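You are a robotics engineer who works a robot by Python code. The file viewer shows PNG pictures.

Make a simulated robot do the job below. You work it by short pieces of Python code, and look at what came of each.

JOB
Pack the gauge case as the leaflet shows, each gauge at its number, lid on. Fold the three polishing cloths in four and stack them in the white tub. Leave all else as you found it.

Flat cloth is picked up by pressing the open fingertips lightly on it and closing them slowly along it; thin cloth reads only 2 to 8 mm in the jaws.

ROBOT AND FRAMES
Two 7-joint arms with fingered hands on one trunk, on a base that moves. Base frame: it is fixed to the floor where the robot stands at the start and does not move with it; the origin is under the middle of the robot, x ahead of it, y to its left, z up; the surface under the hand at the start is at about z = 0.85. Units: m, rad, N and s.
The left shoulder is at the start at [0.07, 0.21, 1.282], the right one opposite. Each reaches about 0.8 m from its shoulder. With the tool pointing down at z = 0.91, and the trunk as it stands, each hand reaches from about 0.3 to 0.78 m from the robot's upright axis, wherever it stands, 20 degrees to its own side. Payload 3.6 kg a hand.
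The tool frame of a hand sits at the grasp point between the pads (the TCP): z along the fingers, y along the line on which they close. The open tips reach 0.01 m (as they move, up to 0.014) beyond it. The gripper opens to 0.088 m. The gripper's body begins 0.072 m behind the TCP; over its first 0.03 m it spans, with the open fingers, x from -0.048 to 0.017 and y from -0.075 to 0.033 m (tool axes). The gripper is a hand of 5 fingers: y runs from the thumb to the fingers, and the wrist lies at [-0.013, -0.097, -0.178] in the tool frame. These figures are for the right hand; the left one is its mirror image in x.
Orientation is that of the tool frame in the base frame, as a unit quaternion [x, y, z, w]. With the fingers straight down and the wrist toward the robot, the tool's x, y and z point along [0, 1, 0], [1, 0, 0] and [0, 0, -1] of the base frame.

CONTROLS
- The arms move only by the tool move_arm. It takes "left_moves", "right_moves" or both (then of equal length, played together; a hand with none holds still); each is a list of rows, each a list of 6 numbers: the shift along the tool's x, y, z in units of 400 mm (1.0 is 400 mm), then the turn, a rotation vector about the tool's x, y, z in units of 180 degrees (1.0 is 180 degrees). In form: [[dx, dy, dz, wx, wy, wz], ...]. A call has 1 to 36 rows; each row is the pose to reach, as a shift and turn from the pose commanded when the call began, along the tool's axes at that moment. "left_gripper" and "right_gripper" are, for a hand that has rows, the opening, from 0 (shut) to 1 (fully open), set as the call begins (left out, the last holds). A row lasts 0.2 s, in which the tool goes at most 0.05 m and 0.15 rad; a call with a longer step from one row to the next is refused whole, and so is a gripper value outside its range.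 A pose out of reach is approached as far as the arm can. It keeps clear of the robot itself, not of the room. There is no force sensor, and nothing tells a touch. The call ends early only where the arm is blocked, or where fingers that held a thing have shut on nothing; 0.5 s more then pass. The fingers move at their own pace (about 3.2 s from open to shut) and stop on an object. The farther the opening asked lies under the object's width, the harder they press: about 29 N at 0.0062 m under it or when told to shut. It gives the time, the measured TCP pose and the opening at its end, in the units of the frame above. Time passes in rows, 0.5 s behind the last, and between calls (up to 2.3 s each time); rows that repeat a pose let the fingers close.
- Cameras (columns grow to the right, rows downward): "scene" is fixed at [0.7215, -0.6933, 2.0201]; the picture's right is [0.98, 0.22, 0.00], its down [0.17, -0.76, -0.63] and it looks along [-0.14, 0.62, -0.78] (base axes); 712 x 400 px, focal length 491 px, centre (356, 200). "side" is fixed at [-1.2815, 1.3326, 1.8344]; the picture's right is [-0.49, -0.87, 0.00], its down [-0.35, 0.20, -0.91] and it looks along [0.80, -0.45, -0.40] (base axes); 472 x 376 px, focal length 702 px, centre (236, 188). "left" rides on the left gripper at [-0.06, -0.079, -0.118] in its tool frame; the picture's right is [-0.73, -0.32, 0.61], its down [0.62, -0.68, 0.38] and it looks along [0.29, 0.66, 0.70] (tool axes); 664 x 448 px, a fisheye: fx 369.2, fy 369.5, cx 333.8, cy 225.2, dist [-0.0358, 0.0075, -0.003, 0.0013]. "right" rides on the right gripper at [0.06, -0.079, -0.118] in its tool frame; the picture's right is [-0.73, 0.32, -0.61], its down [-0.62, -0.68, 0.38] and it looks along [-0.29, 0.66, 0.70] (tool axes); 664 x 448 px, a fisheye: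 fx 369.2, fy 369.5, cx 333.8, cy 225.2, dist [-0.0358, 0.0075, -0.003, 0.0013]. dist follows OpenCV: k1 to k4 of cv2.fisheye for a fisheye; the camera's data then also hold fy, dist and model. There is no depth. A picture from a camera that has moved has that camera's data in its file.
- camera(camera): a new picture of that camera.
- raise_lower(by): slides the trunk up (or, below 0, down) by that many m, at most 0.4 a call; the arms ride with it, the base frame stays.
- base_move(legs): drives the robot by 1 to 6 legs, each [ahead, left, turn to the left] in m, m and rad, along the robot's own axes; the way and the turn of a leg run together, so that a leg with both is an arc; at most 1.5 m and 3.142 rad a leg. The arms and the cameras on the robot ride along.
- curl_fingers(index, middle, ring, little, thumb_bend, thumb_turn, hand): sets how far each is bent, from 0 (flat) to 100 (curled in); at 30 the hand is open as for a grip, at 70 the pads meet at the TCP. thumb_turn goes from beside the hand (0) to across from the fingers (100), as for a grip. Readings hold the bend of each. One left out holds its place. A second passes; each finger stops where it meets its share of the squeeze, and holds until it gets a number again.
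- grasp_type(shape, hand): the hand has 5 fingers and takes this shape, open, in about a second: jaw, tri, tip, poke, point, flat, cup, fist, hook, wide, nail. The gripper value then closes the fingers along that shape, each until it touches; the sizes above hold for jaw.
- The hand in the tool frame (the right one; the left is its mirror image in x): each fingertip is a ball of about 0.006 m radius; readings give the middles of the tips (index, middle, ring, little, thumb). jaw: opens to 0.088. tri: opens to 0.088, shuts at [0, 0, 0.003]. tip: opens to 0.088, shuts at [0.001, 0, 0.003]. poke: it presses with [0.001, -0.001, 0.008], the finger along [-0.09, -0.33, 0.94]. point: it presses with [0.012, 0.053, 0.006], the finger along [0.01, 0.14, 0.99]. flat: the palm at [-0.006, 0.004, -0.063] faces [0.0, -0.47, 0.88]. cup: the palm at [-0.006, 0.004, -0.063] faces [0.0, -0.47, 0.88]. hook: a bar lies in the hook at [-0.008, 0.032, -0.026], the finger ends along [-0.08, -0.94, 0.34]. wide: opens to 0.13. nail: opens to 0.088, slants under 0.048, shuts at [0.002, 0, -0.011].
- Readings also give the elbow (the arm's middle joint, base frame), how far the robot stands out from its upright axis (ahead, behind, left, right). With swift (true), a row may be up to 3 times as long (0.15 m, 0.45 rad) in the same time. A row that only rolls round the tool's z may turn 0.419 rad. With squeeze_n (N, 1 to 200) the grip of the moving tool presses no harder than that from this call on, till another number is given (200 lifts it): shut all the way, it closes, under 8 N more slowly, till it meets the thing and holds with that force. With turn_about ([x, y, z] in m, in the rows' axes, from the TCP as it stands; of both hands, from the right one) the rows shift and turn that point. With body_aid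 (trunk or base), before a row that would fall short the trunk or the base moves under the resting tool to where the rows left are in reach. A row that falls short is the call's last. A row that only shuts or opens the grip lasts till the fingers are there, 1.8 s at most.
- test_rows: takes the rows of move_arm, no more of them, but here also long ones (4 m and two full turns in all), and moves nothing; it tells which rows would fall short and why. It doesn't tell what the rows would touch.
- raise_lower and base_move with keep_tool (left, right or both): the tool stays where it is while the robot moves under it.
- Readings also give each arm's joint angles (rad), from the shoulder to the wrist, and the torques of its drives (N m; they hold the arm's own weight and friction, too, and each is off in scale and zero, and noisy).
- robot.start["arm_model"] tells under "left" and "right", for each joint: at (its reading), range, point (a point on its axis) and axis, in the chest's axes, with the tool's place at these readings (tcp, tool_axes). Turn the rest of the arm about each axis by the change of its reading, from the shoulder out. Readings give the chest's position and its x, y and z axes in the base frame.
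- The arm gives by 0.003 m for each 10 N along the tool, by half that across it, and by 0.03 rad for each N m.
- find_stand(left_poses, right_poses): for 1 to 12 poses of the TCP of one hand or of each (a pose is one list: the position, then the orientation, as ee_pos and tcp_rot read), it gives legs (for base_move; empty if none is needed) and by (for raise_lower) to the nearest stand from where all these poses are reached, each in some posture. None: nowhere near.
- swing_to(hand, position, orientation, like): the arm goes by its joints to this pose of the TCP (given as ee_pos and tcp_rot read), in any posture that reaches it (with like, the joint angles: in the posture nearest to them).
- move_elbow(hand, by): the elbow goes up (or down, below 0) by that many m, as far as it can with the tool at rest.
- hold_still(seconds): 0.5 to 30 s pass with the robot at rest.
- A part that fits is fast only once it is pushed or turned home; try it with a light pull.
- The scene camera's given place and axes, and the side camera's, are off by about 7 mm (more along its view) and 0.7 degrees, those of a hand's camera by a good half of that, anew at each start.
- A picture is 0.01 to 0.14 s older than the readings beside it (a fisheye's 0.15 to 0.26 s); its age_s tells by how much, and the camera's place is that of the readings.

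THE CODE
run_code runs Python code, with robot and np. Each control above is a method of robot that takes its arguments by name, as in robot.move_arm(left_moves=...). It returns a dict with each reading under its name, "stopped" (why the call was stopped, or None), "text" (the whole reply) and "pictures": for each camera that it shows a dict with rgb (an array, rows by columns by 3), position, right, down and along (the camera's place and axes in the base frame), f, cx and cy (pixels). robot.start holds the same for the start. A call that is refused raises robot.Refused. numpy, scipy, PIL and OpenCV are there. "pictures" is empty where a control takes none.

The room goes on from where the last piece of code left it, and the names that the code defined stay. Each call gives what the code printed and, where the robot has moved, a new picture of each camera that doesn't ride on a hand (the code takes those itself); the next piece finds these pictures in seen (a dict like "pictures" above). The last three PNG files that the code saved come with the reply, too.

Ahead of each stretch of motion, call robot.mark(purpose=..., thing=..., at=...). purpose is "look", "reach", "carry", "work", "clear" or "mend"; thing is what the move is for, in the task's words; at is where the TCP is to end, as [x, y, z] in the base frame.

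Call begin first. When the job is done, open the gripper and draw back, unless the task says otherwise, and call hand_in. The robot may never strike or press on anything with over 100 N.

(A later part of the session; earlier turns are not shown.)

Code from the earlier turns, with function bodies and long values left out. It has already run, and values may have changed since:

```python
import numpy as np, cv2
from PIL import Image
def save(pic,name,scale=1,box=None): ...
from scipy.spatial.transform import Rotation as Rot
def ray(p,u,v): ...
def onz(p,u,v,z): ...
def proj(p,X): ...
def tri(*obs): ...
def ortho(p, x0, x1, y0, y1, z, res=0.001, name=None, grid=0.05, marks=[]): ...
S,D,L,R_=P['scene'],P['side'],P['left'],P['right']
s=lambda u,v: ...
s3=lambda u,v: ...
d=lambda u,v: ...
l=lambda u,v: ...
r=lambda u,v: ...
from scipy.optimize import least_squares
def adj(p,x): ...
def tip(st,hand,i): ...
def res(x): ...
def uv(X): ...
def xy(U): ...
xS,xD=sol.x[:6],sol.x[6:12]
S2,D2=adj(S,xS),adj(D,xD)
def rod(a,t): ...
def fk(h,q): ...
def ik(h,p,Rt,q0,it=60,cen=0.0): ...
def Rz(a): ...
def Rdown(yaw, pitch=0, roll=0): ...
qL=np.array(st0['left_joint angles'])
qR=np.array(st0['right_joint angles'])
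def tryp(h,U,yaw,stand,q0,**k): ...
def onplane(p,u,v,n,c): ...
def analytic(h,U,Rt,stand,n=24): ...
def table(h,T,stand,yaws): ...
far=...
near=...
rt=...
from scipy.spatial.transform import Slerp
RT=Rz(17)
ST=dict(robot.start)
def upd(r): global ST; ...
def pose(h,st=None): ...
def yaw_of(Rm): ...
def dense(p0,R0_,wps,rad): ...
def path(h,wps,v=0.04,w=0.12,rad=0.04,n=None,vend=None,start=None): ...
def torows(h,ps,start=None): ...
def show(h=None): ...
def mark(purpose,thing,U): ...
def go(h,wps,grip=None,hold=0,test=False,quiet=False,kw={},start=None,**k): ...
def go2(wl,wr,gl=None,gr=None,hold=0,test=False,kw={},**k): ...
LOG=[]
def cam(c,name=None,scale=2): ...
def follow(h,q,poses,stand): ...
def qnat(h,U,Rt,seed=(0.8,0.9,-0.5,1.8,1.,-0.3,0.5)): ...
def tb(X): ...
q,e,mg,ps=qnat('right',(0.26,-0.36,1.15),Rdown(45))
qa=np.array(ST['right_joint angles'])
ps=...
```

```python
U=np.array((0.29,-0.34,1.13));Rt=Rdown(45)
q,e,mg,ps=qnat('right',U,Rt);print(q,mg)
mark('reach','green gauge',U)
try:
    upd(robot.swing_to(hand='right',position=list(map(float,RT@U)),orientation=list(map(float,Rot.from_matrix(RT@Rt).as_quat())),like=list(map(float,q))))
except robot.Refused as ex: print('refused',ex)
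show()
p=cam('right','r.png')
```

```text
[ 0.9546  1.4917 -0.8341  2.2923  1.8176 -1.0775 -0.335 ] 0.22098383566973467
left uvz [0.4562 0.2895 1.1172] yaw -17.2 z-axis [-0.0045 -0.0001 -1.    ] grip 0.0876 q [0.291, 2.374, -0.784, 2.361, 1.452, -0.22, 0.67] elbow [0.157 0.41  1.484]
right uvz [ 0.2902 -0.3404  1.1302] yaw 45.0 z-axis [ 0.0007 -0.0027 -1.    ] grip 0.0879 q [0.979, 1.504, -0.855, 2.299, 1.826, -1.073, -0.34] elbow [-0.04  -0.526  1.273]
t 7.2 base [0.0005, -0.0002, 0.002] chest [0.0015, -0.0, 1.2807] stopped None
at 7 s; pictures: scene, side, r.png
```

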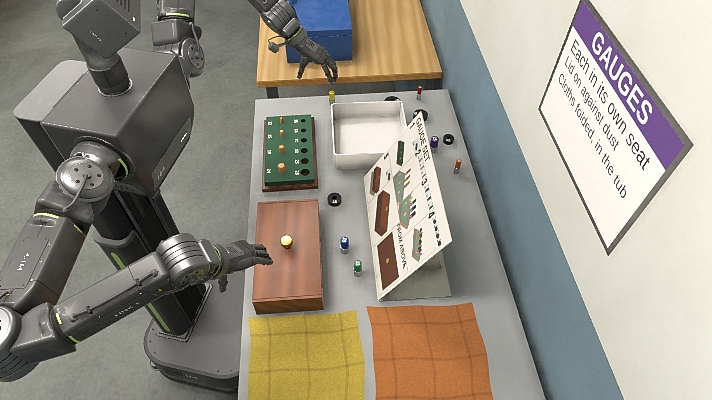

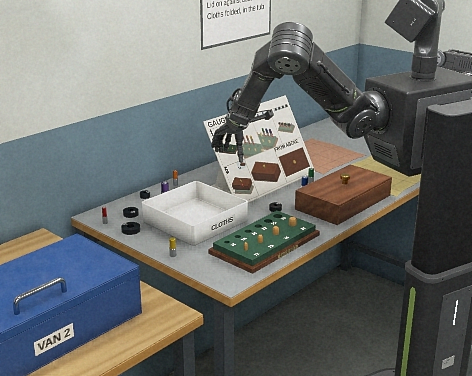

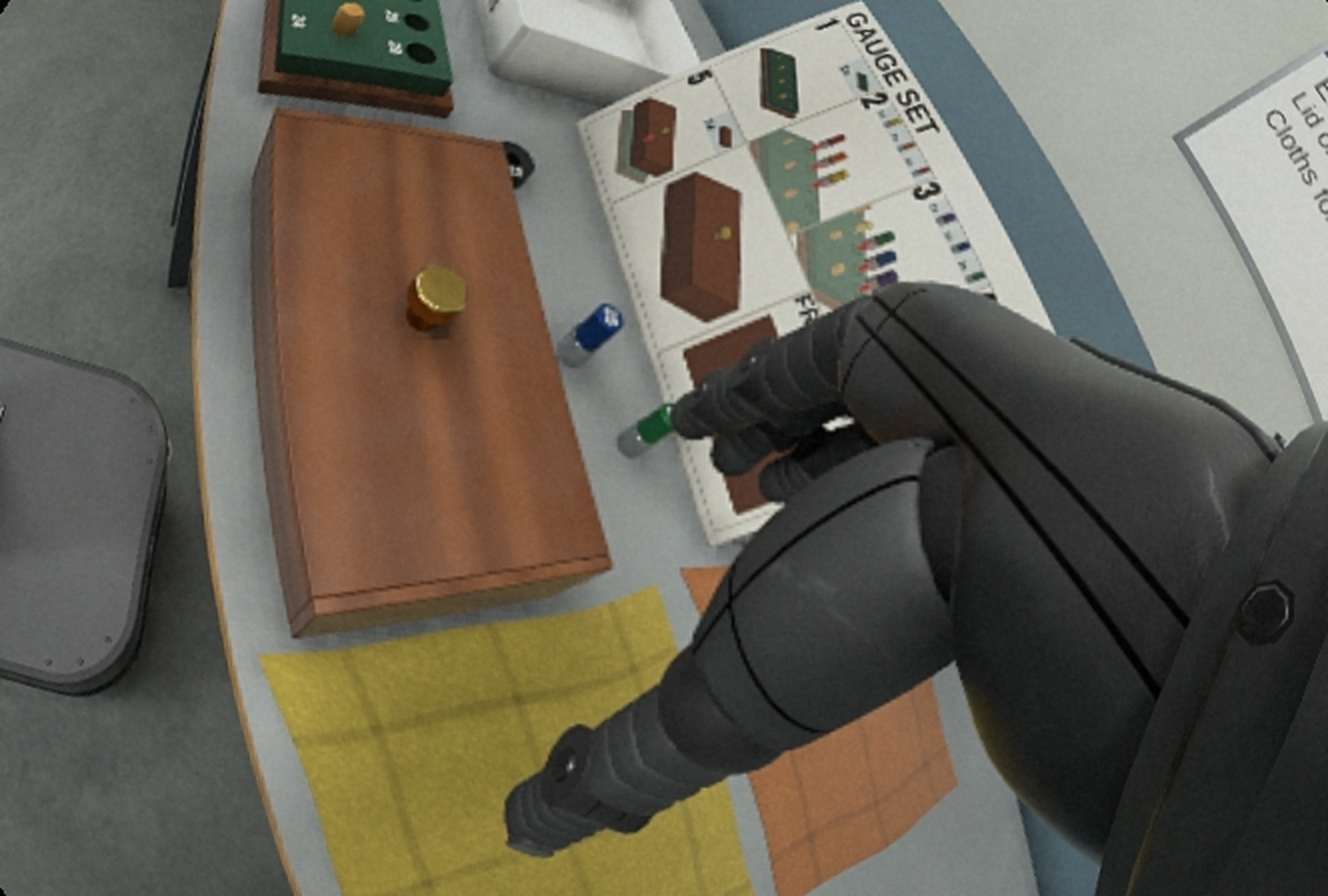

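```python
pl0=cam('left')
mark('reach','red gauge',(0.606,0.36,1.117))
t=xy([0.15,0.07])
upd(robot.base_move(legs=[[float(t[0]),float(t[1]),0]]));show()
p=cam('left','l.png');p=cam('right','r.png')
```

```text
left uvz [0.6049 0.3583 1.1177] yaw -17.2 z-axis [-0.0027  0.0008 -1.    ] grip 0.0876 q [0.293, 2.374, -0.785, 2.363, 1.452, -0.22, 0.67] elbow [0.307 0.48  1.484]
right uvz [ 0.438  -0.2708  1.1306] yaw 44.9 z-axis [-0.0017  0.001  -1.    ] grip 0.0879 q [0.977, 1.504, -0.855, 2.299, 1.829, -1.073, -0.34] elbow [ 0.108 -0.457  1.273]
t 9.4 base [0.1214, 0.1096, -0.002] chest [0.1232, 0.1098, 1.2807] stopped None
at 9 s; pictures: scene, side, l.png, r.png
```

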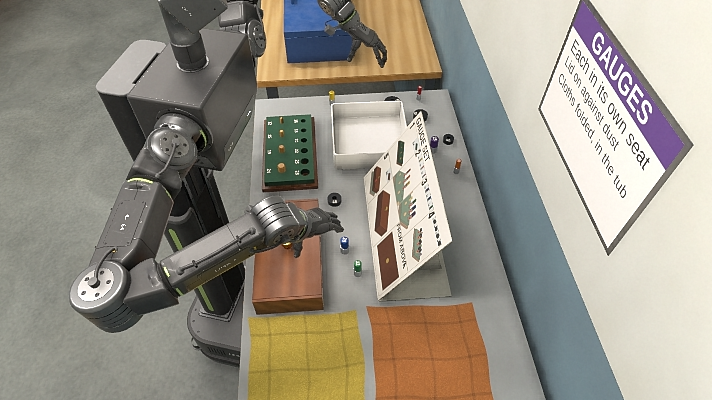

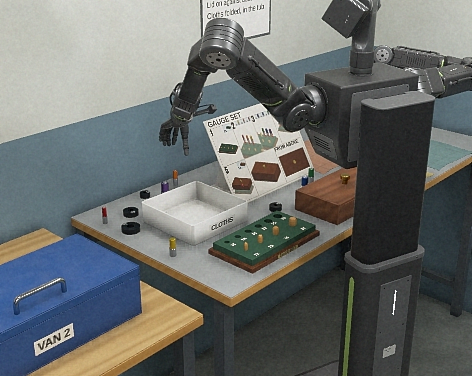

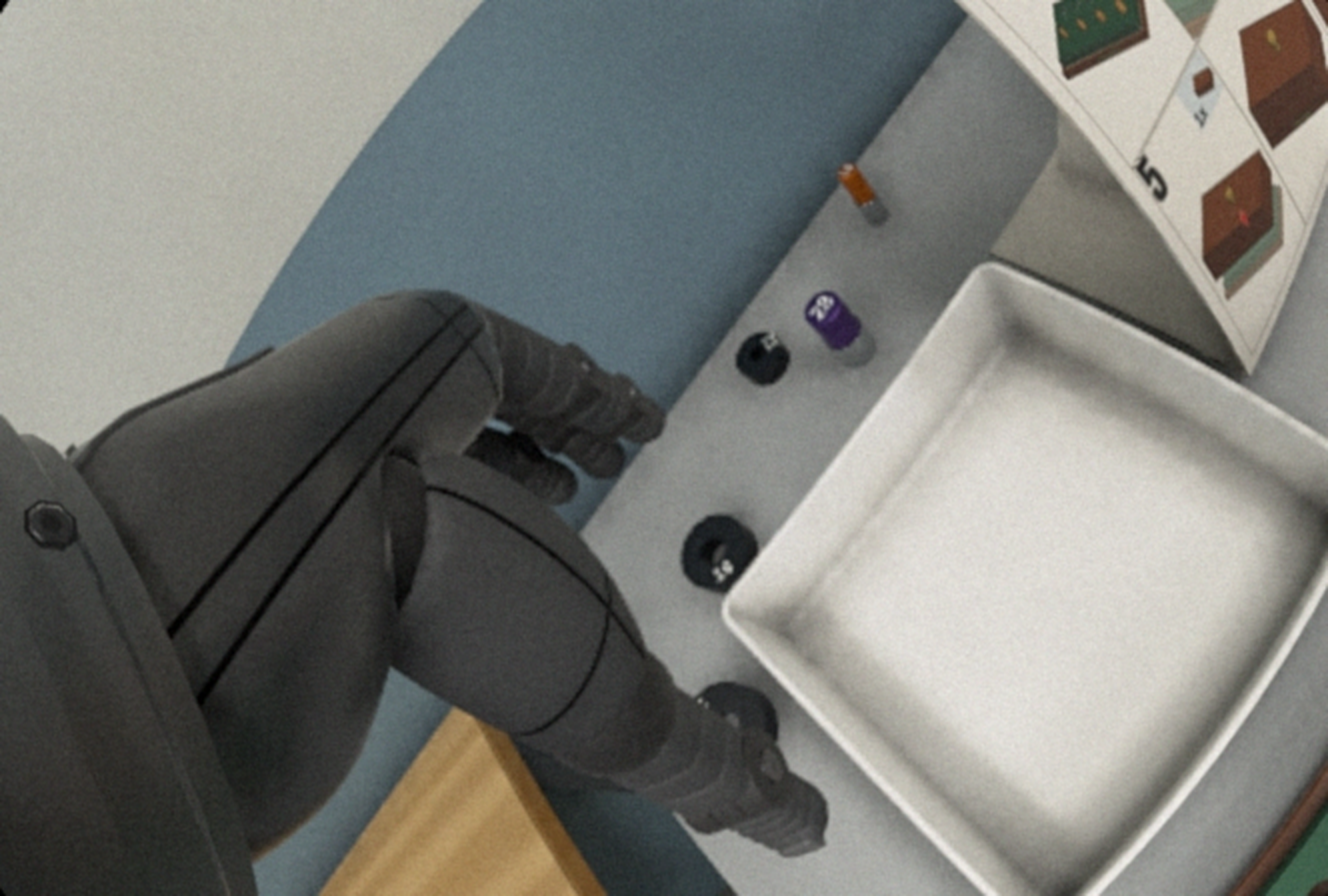

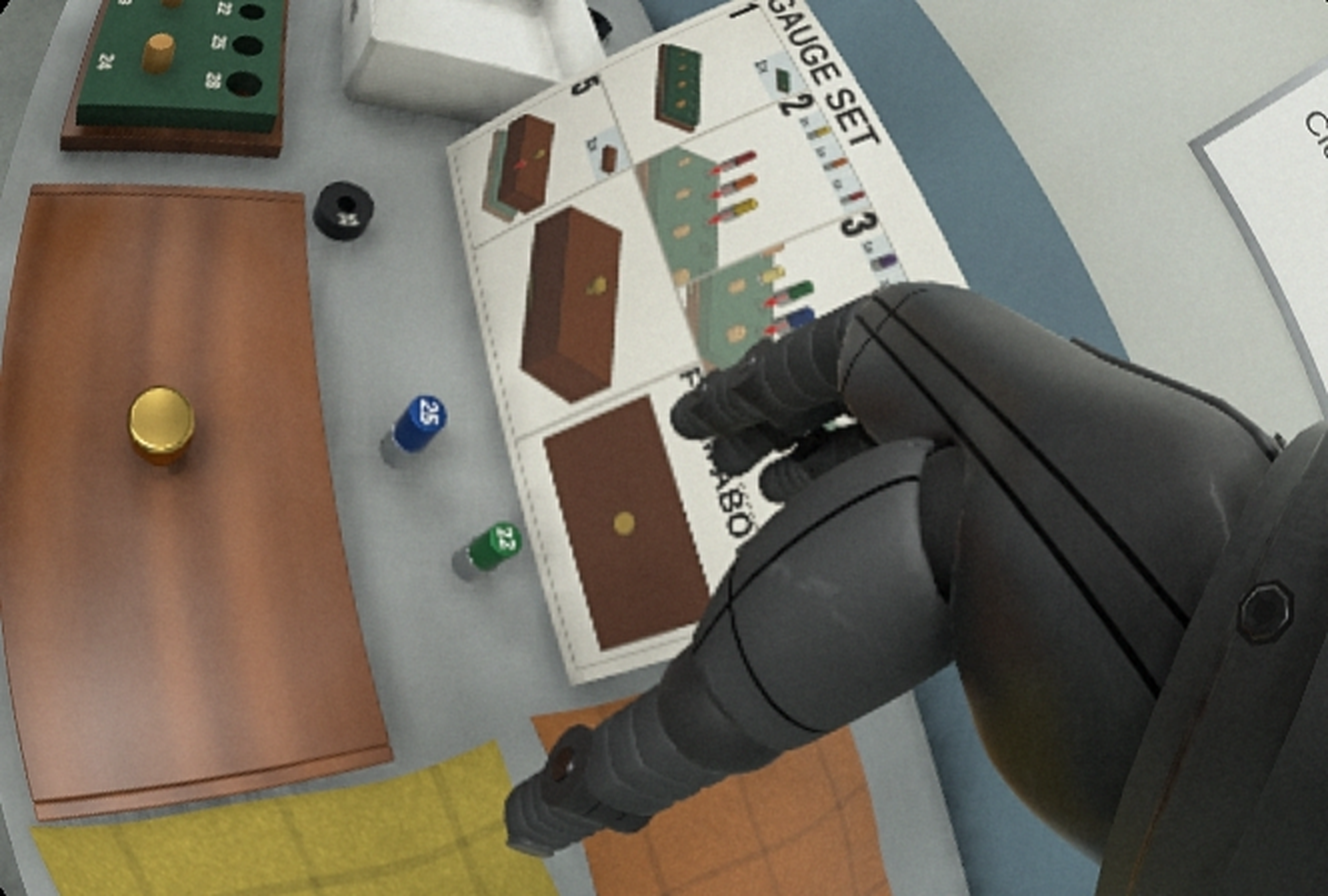

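```python
for p in LOG: print(p['id'],p['cam'],uv(p['position']))
h2=lambda i,u,v:(LOG[i],u/2-.25,v/2-.25)
X,e=tri((S2,538.5,109),(D2,603/3,149/3),h2(3,1172,137),h2(6,1189,143));print('poster',uv(X),e)
X,e=tri((S2,609,255),(D2,810/3,102/3),h2(2,1152,156));print('poster',uv(X),e)
for nm,obs in dict(blue=[h2(1,419,813),h2(2,364,344),h2(3,611,318),h2(6,429,412)],green=[h2(2,480,401),h2(6,506,540)],knob=[h2(2,221,510),h2(3,440,291),h2(6,161,418)],
   orange=[h2(0,674,197),h2(5,847,170)],purple=[h2(0,634,311),h2(5,822,306)],tubFR=[h2(0,748,272),h2(5,985,265)]).items():
    X,e=tri(*obs);print(nm,uv(X),e)
print([uv(onz(LOG[5],u/2,v/2,0.85)) for u,v in[(580,528),(700,375),(880,130)]])
go('left',[((0.785,0.485,0.99),-15)],test=True)
go('left',[((0.785,0.485,0.99),-15),((0.812,0.494,0.895),-15)],test=True)
```

```text
0 left [0.3634 0.2569 1.2349]
1 right [ 0.5007 -0.0413  1.1505]
2 right [ 0.2554 -0.1986  1.2772]
3 right [ 0.1924 -0.3547  1.2486]
4 left [0.3633 0.2555 1.2355]
5 left [0.5118 0.3247 1.2359]
6 right [ 0.3404 -0.2855  1.249 ]
poster [ 0.9467 -0.0684  1.2896] [0.0044, 0.0031, 0.0025, 0.0038]
poster [ 0.9543 -0.4494  1.2882] [0.0022, 0.0041, 0.0044]
blue [ 0.5084 -0.1244  0.9034] [0.0005, 0.0018, 0.0017, 0.002]
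green [ 0.5399 -0.2009  0.9006] [0.0023, 0.0023]
knob [ 0.3554 -0.1446  0.9478] [0.0024, 0.0011, 0.0023]
orange [0.8719 0.1367 0.9082] [0.0003, 0.0003]
purple [0.8126 0.2352 0.9118] [0.0004, 0.0004]
tubFR [0.7268 0.1724 0.9193] [0.0006, 0.0006]
[array([0.9336, 0.464 , 0.85  ]), array([0.928 , 0.3109, 0.85  ]), array([0.933 , 0.0554, 0.85  ])]
8 every row is in reach
left fingertips at the last pose, as now bent (base frame): [[0.658, 0.691, 0.988], [0.658, 0.705, 0.987], [0.658, 0.719, 0.99], [0.655, 0.731, 1.006], [0.559, 0.692, 0.989]]
10 every row is in reach
left fingertips at the last pose, as now bent (base frame): [[0.681, 0.707, 0.893], [0.681, 0.721, 0.892], [0.681, 0.735, 0.895], [0.679, 0.748, 0.911], [0.582, 0.708, 0.894]]
at 9 s; pictures: scene, side
```

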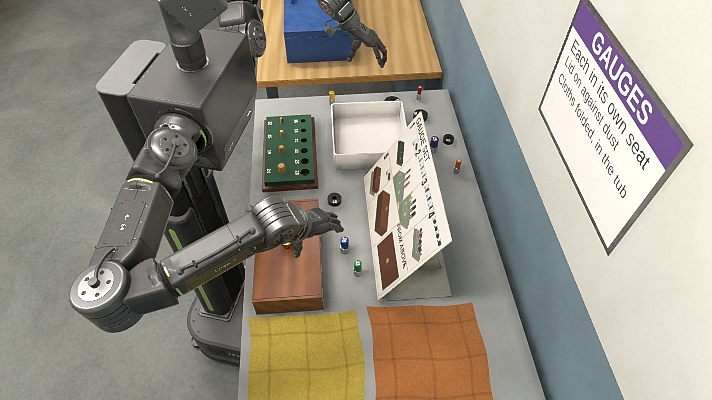

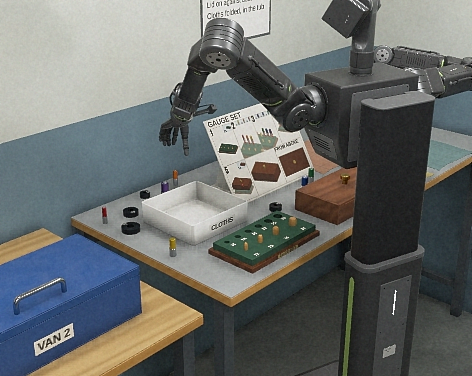

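```python
mark('reach','red gauge 16',(0.812,0.494,0.895))
upd(robot.grasp_type(shape='tri',hand='left'));print(ST['left_fingertips'],ST['left_bend'],ST['left_grip_width'])
go('left',[((0.78,0.485,1.02),-15),((0.808,0.494,0.945),-15)],grip=0.5)
print(ST['left_fingertips'],ST['left_bend'])
p=cam('left','l.png');print(p['id'])
```

```text
[[-0.0066, 0.0493, 0.0021], [0.0062, 0.0506, 0.0031], [0.0206, -0.0054, -0.0424], [0.0309, -0.0075, -0.0475], [0.0003, -0.0498, 0.0013]] [31.0, 30.0, 92.0, 92.0, 30.0, 97.0] 0.0864
left uvz [0.8072 0.4945 0.9463] yaw -14.9 z-axis [ 0.0045  0.0002 -1.    ] grip 0.0435 q [0.4, 1.216, -0.445, 1.091, 1.518, -0.784, -0.382] elbow [0.429 0.5   1.181]
t 13.3 base [0.1214, 0.1096, -0.002] chest [0.1248, 0.111, 1.2799] stopped None
[[-0.0075, 0.0281, 0.0035], [0.007, 0.027, 0.0034], [0.0213, -0.006, -0.0468], [0.0293, -0.0066, -0.0526], [0.0006, -0.0296, 0.0028]] [50.0, 50.0, 95.0, 96.0, 52.0, 100.0]
7
at 13 s; pictures: scene, side, l.png
```

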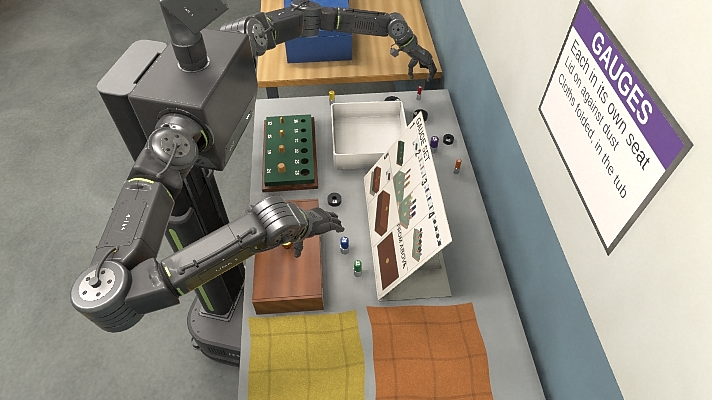

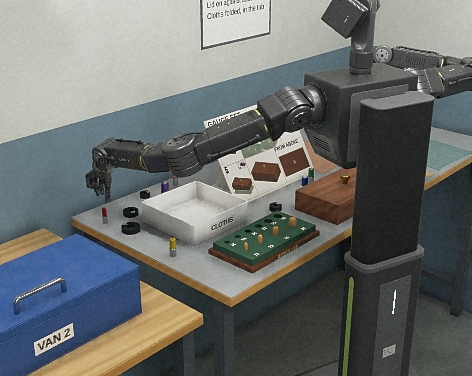

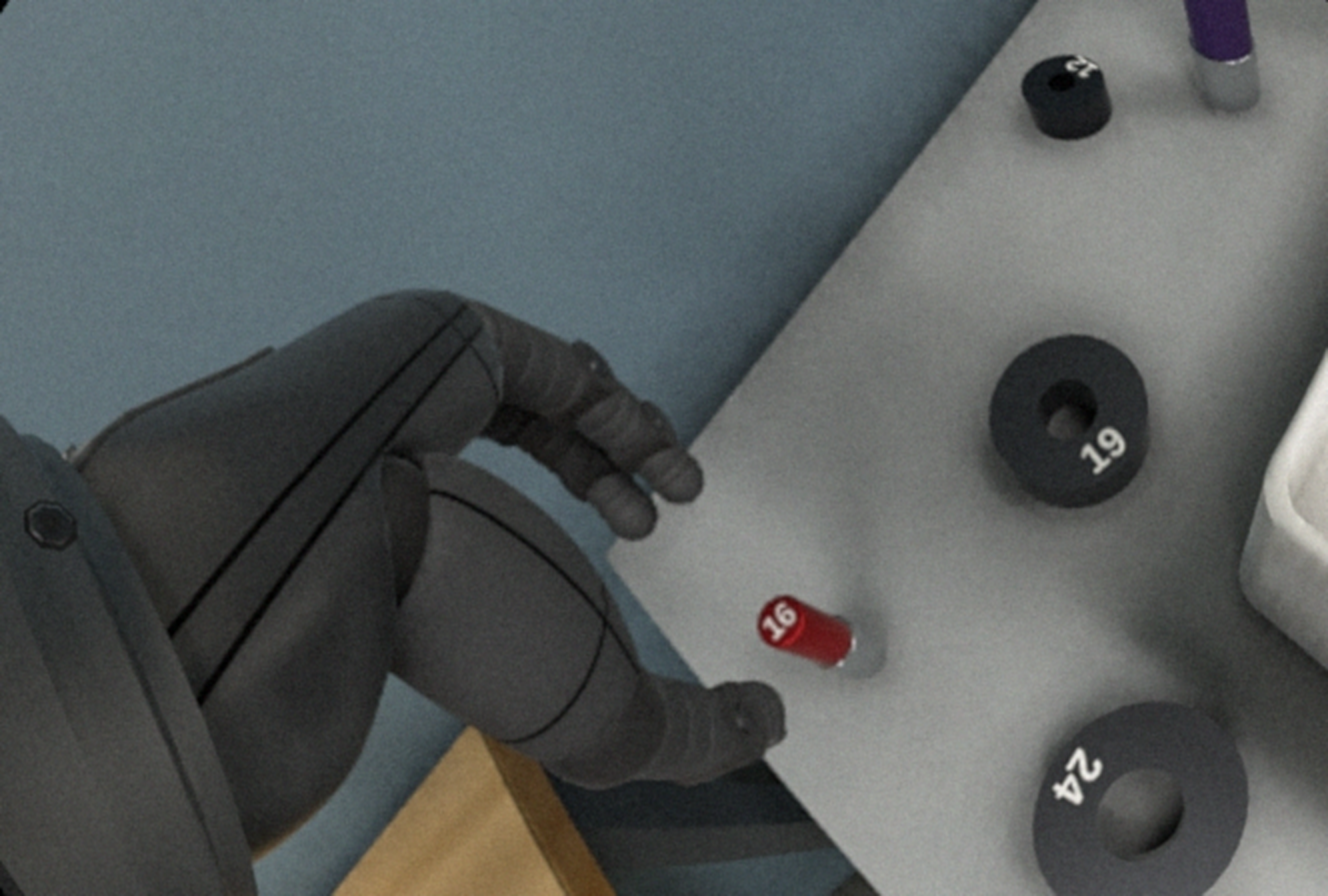

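```python
from scipy.ndimage import map_coordinates,gaussian_filter
CAL={'left':np.zeros(6),'right':np.zeros(6)}
def C(p,cal=None):
    """camera in the table frame, with the mount correction"""
    q=dict(p)
    if p['cam'] in CAL:
        x=CAL[p['cam']] if cal is None else cal
        Rt=Rot.from_quat(p['st'][p['cam']+'_tcp_rot']).as_matrix()
        q=adj(p,np.r_[Rt@x[:3],Rt@x[3:6]])
    else: q=adj(p,xS if p['cam']=='scene' else xD)
    for k in('position','right','down','along'): q[k]=RT.T@q[k]
    return q
def tips(p,h=None):
    h=h or p['cam'];a,Rm=pose(h,p['st']);return a+np.array(p['st'][h+'_fingertips'])@Rm.T
def circ(U,r,n=60,Rm=np.eye(3)):
    t=np.linspace(0,2*np.pi,n);return np.array(U)+np.stack([r*np.cos(t),r*np.sin(t),0*t],1)@Rm.T
def ball(q,X,r):
    d_=X-q['position'];d_/=np.linalg.norm(d_);a=np.cross(d_,[0.3,0.2,1]);a/=np.linalg.norm(a)
    return circ(X,r,Rm=np.stack([a,np.cross(d_,a),d_],1))
def view(p,name,ctr=None,half=90,scale=6,curves=[],gam=1.0,grid=True,ret=False):
    q=C(p)
    c=proj(q,ctr) if len(ctr)==3 else np.array(ctr)
    hx,hy=(half,half) if np.isscalar(half) else half
    x0,y0=int(round(c[0]))-hx,int(round(c[1]))-hy
    M=np.array([[1/scale,0,x0],[0,1/scale,y0]])
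    im=cv2.warpAffine(p['rgb'],M,(2*hx*scale,2*hy*scale),flags=cv2.INTER_CUBIC|cv2.WARP_INVERSE_MAP)
    im=np.ascontiguousarray((255*(im/255.)**gam).astype(np.uint8))
    cols=[(0,255,255),(255,0,255),(255,255,0),(0,255,0),(255,128,0)]
    for i,cv in enumerate(curves):
        w=(proj(q,cv)-[x0,y0])*scale
        for a in w: cv2.circle(im,(int(round(a[0])),int(round(a[1]))),1,cols[i%5],-1)
    if grid:
        for gx in range(-(-x0//20)*20,x0+2*hx,20): cv2.line(im,((gx-x0)*scale,0),((gx-x0)*scale,8),(255,255,0),1);cv2.putText(im,str(gx),((gx-x0)*scale-12,22),0,0.4,(255,255,0),1)
        for gy in range(-(-y0//20)*20,y0+2*hy,20): cv2.line(im,(0,(gy-y0)*scale),(8,(gy-y0)*scale),(255,255,0),1);cv2.putText(im,str(gy),(10,(gy-y0)*scale+4),0,0.4,(255,255,0),1)
    if name: Image.fromarray(im).save(name)
    if ret: print('origin',x0,y0,'scale',scale);return im
def edges(p,q,X,N,rng=3.0,pol=0):
    """strongest edge along the image normal of 3D points X (outward 3D normals N)"""
    if 'sm' not in p: p['sm']=gaussian_filter(p['rgb'].astype(float),(0.6,0.6,0))
    a=proj(q,X);tg=np.gradient(a,axis=0);n=np.stack([tg[:,1],-tg[:,0]],1);n/=np.linalg.norm(n,axis=1)[:,None]+1e-12
    sg=np.sign(((proj(q,X+1e-3*N)-a)*n).sum(1));n*=sg[:,None]
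    s_=np.arange(-rng-0.5,rng+0.51,0.25);pp=a[:,None]+n[:,None]*s_[None,:,None]
    I=np.stack([map_coordinates(p['sm'][...,c],[pp[...,1],pp[...,0]],order=3,mode='nearest') for c in range(3)],-1)
    g=I[:,4:]-I[:,:-4];s_=s_[2:-2]
    G=np.linalg.norm(g,axis=2)
    if pol: G=G*(np.sign(g.sum(2))==pol)
    k=G.argmax(1);ok=(k>0)&(k<len(s_)-1)&(a[:,0]>2)&(a[:,0]<p['rgb'].shape[1]-3)&(a[:,1]>2)&(a[:,1]<p['rgb'].shape[0]-3)
    k=np.clip(k,1,len(s_)-2);i=np.arange(len(k))
    y0,y1,y2=G[i,k-1],G[i,k],G[i,k+1];off=np.clip(0.5*(y0-y2)/(y0-2*y1+y2-1e-9),-1,1)*0.25
    return a+n*(s_[k]+off)[:,None],n,np.where(ok,y1,0)
def fitcirc(p,U,r,rng=3,pol=0,arc=None,fixr=False,thr=4,it=3,verbose=True):
    q=C(p);U=np.array(U,float)
    for it_ in range(it):
        t=np.linspace(0,2*np.pi,72)
        if arc is not None:   # (centre, half) in degrees, 0 = away from the camera
            d_=U-q['position'];t=np.arctan2(d_[1],d_[0])+np.radians(np.linspace(arc[0]-arc[1],arc[0]+arc[1],60))
        N=np.stack([np.cos(t),np.sin(t),0*t],1)
        e,n,g=edges(p,q,U+r*N,N,rng if it_==0 else max(1.5,rng/2),pol);m=g>thr
        if m.sum()<8: print('few edges');return U,r
        Xe=np.array([onz(q,a,b,U[2]) for a,b in e[m]])[:,:2]
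        f=lambda x:(np.linalg.norm(Xe-x[:2],axis=1)-(r if fixr else x[2]))*1000
        so=least_squares(f,[U[0],U[1],r],loss='cauchy',f_scale=0.25);U[:2]=so.x[:2];r=r if fixr else so.x[2]
    if verbose: print('circ',U,'dia %.4f'%(2*r),'n',m.sum(),'med mm %.2f'%np.median(abs(so.fun)))
    return U,r
def fitball(p,X,r=0.006,arc=(0,360),rng=4):
    pass
p=LOG[7];q=C(p)
tp=tips(p);print(proj(q,tp))
view(p,'a.png',(370,300),(100,80),7,[ball(q,tp[i],0.006) for i in(0,1,4)]+[circ((0.812,0.494,0.905),0.008),circ((0.812,0.494,0.85),0.008)],gam=0.7)
print(onz(q,389.5,310,0.905),tri((q,389.5,310),(C(dict(S,cam='scene')),420,86.4),(C(dict(D,cam='side')),104,207.7)))
```

```text
[[336.8705 238.4803]
 [315.1446 258.8596]
 [221.0358 306.2051]
 [195.4904 314.8511]
 [369.6565 356.5009]]
[0.8088 0.4932 0.905 ] (array([0.8111, 0.4939, 0.9051]), [0.0021, 0.0021, 0.0001])
at 13 s; pictures: a.png
```

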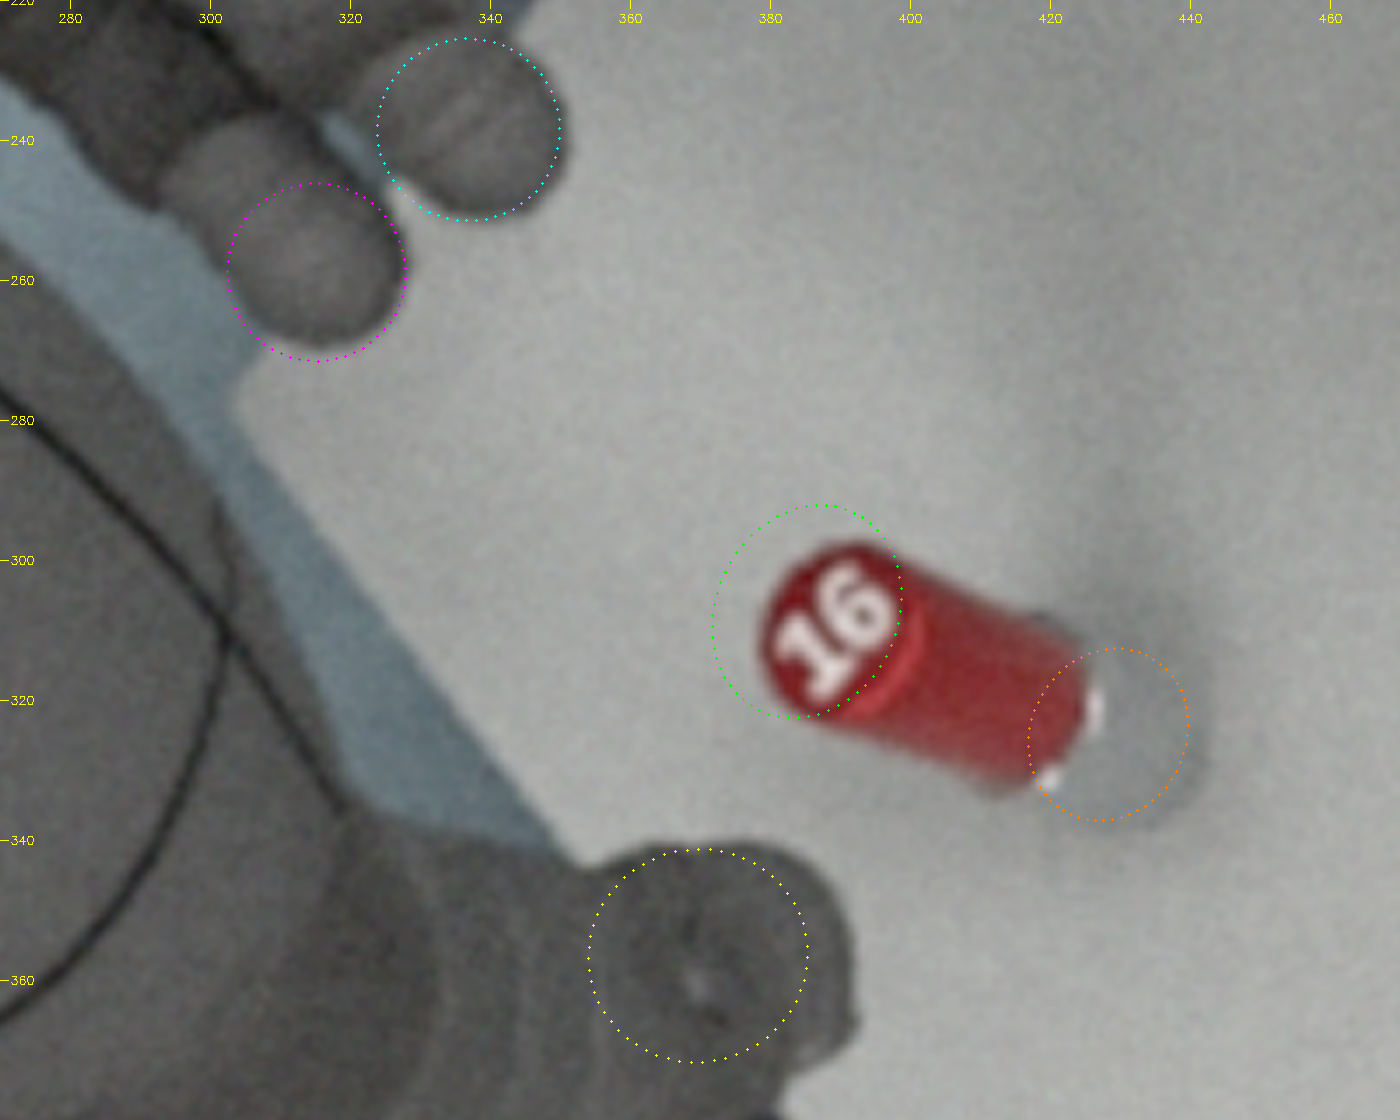

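```python
print(onz(q,431,325,0.85),[onz(q,390.3,310,z) for z in(0.9,0.903,0.906)])
go('left',[((0.810,0.4928,0.925),-15),((0.810,0.4928,0.892),-15)],v=0.025)
p=cam('left');q=C(p);tp=tips(p)
view(p,'a.png',(370,300),(100,80),7,[ball(q,tp[i],0.006) for i in(0,1,4)]+[circ((0.810,0.4928,0.904),0.007),circ((0.810,0.4928,0.85),0.008)],gam=0.7)
```

```text
[0.8104 0.4928 0.85  ] [array([0.8114, 0.4941, 0.9   ]), array([0.8097, 0.4934, 0.903 ]), array([0.8079, 0.4927, 0.906 ])]
left uvz [0.8099 0.4927 0.8926] yaw -15.3 z-axis [-0.0045 -0.0002 -1.    ] grip 0.0435 q [0.44, 1.08, -0.454, 0.916, 1.511, -0.752, -0.531] elbow [0.442 0.477 1.15 ]
t 14.6 base [0.1213, 0.1096, -0.002] chest [0.125, 0.1109, 1.2799] stopped None
at 15 s; pictures: scene, side, a.png
```

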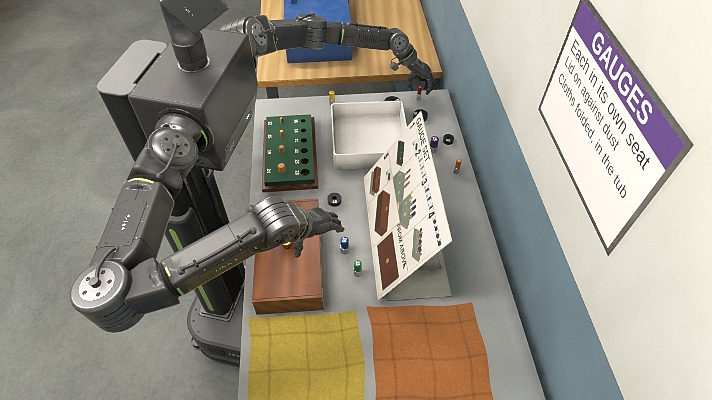

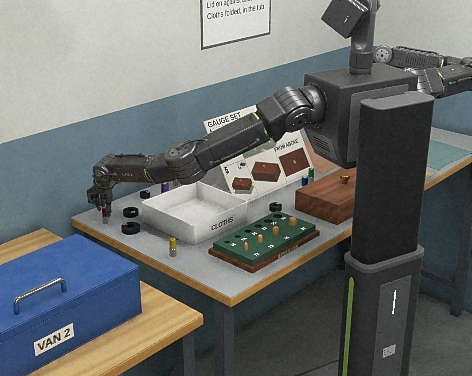

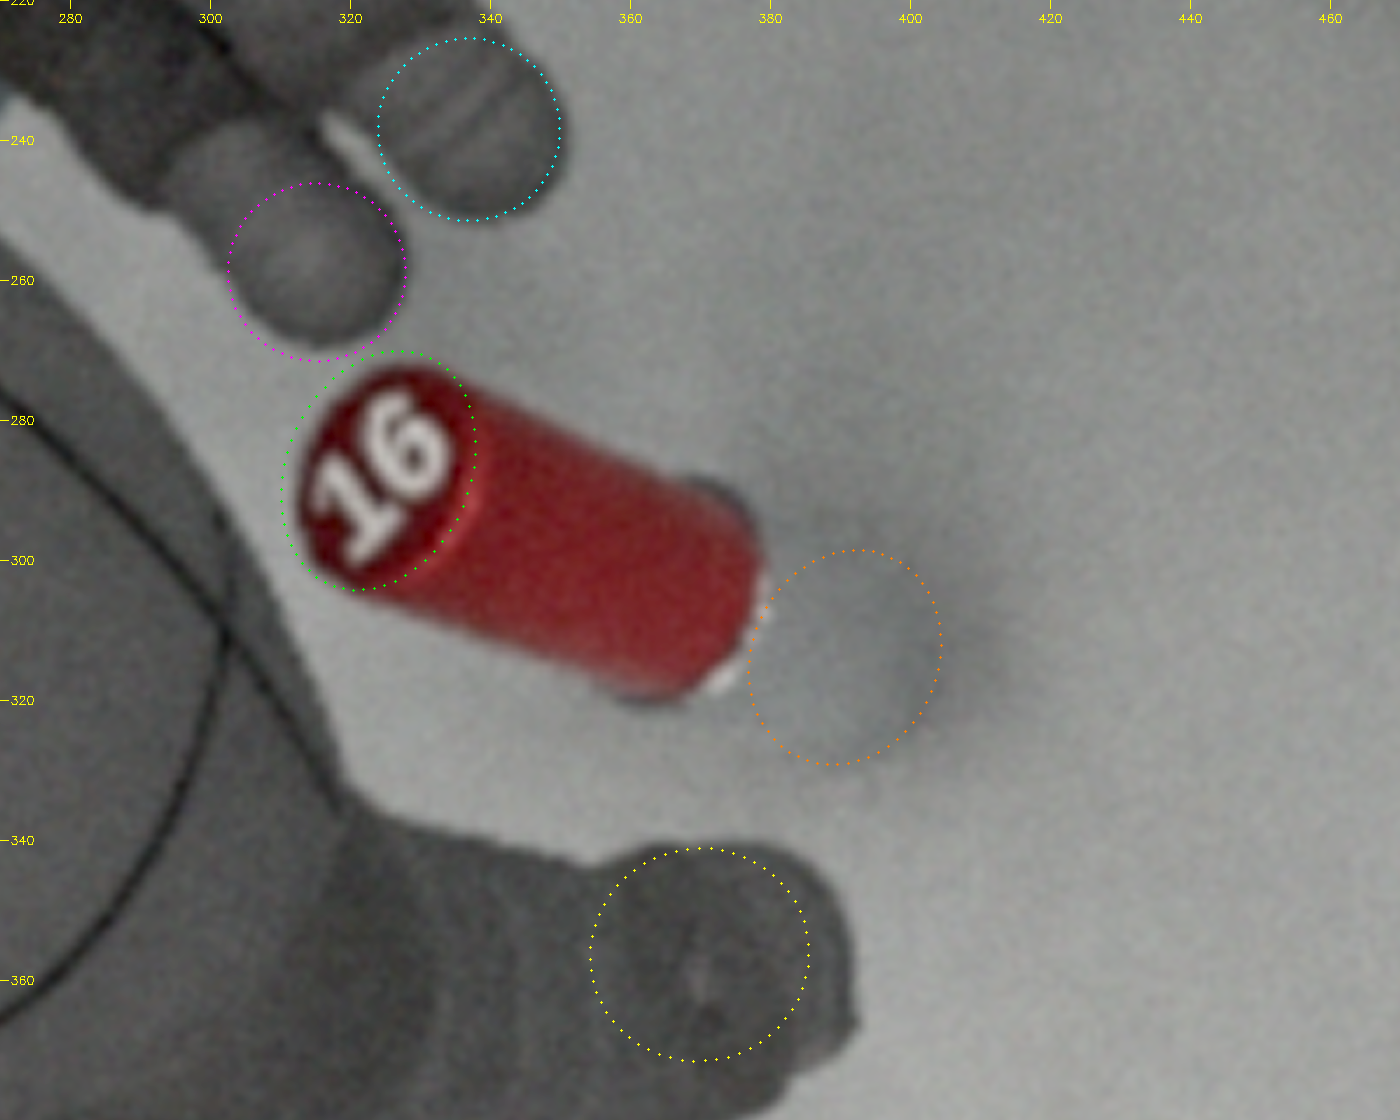

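```python
def grip(h,g,n=1,sq=None):
    a={h+'_moves':[[0.]*6]*n,h+'_gripper':float(g)}
    if sq: a['squeeze_n']=sq
    r=upd(robot.move_arm(**a));print('t',ST['t'],'grip',ST[h+'_grip_width'],'tips',[ST[h+'_fingertips'][i] for i in(0,1,4)],'stopped',r['stopped'],pose(h)[0]);return r
grip('left',0,sq=20)
p=cam('left');q=C(p);tp=tips(p)
view(p,'a.png',(370,300),(100,80),7,[ball(q,tp[i],0.006) for i in(0,1,4)]+[circ((0.810,0.4928,0.904),0.007),circ((0.810,0.4928,0.85),0.008)],gam=0.7)
```

```text
t 17.1 grip 0.006 tips [[-0.0066, 0.0033, 0.0033], [0.0084, 0.0091, 0.0027], [-0.0009, -0.0089, 0.0023]] stopped None [0.8098 0.4927 0.8926]
at 17 s; pictures: scene, side, a.png
```

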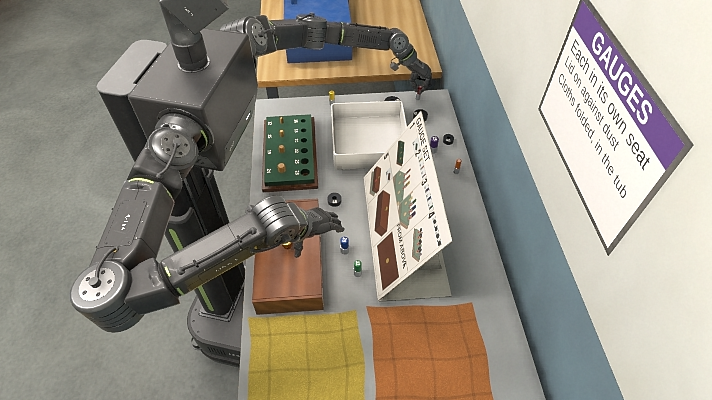

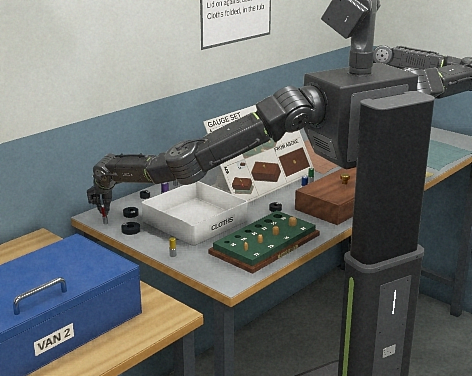

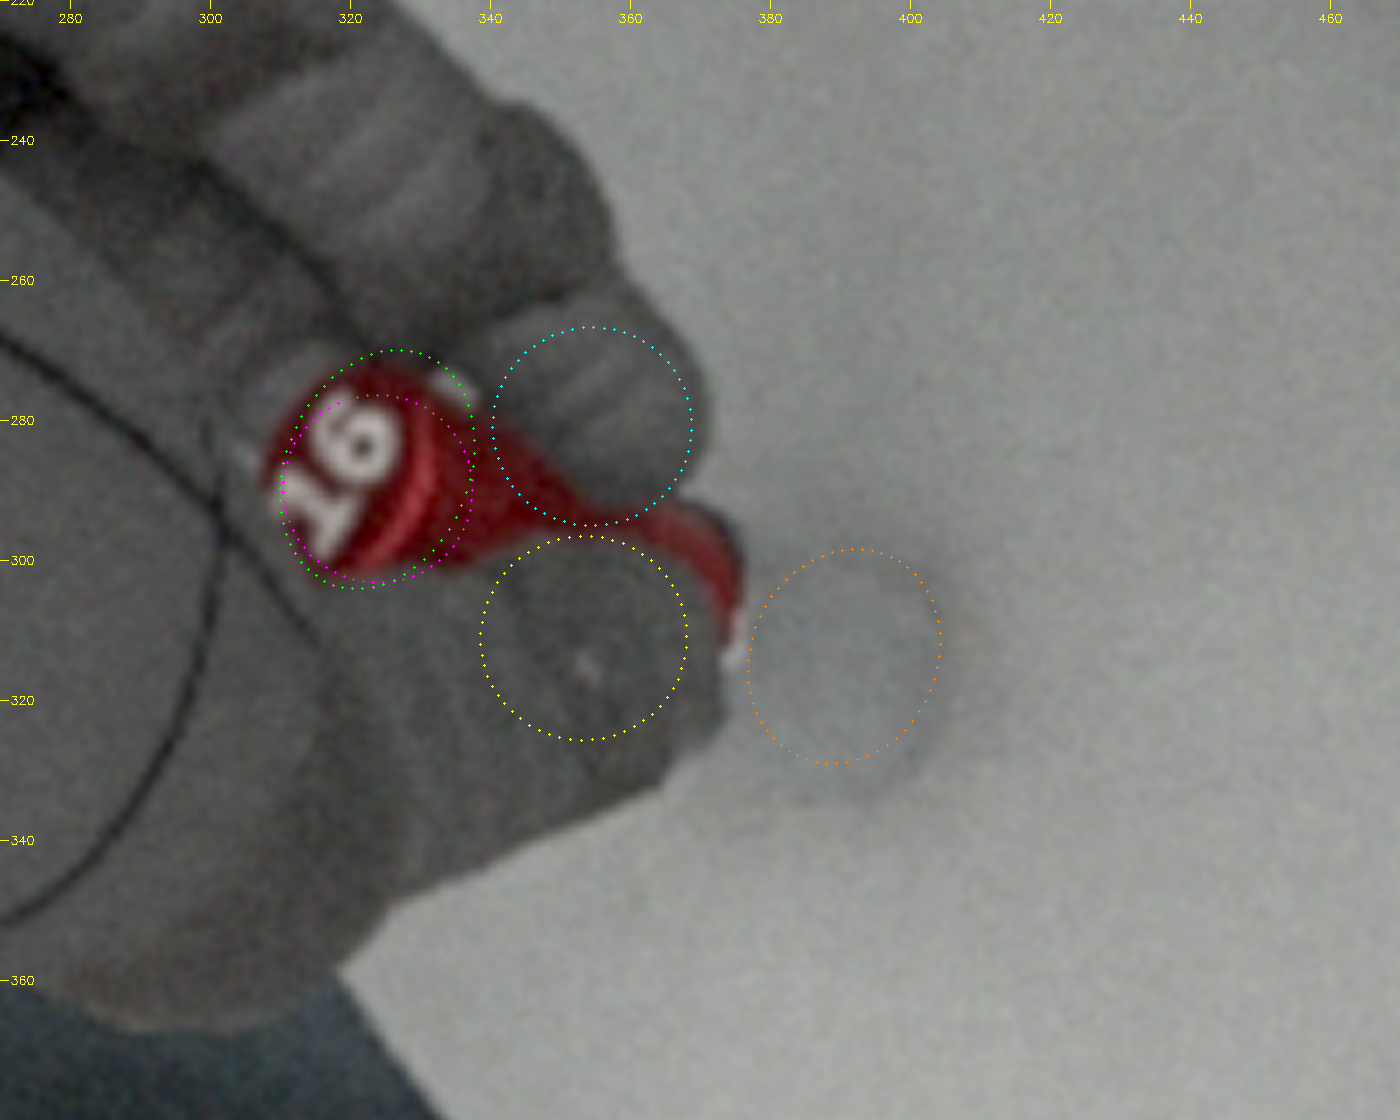

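```python
mark('carry','red gauge 16',(0.40,0.371,0.91))
upd(robot.raise_lower(by=0.10));show('left');print(ST['trunk travel left (down, up)'])
p=cam('left')
go('left',[((0.47,0.385,0.99),-40),((0.40,0.371,0.945),-45)])
print(ST['left_fingertips'])
p=cam('left','l.png');q=C(p);tp=tips(p);print(p['id'])
view(p,'a.png',(370,300),(100,80),7,[circ((0.40,0.371,0.8857),0.009)],gam=0.7)
pr=cam('right','r.png')
```

```text
left uvz [0.8103 0.4928 0.9917] yaw -15.3 z-axis [-0.0072  0.0006 -1.    ] grip 0.0054 q [0.438, 1.077, -0.447, 0.915, 1.506, -0.754, -0.532] elbow [0.442 0.477 1.249]
t 19.1 base [0.1213, 0.1096, -0.002] chest [0.1254, 0.1112, 1.3798] stopped None
[-0.917, 0.023]
left uvz [0.3997 0.3695 0.9443] yaw -44.7 z-axis [ 0.0087 -0.0019 -1.    ] grip 0.0063 q [1.136, 1.859, -2.539, 2.171, 1.717, 0.316, -0.909] elbow [0.295 0.558 1.389]
t 22.3 base [0.1214, 0.1096, -0.002] chest [0.1236, 0.1107, 1.3809] stopped None
[[-0.006, -0.0018, 0.0007], [0.0073, 0.012, 0.004], [0.0212, -0.0043, -0.0546], [0.0321, -0.0044, -0.0589], [0.0012, -0.008, 0.0005]]
11
at 22 s; pictures: scene, side, l.png, a.png, r.png
```

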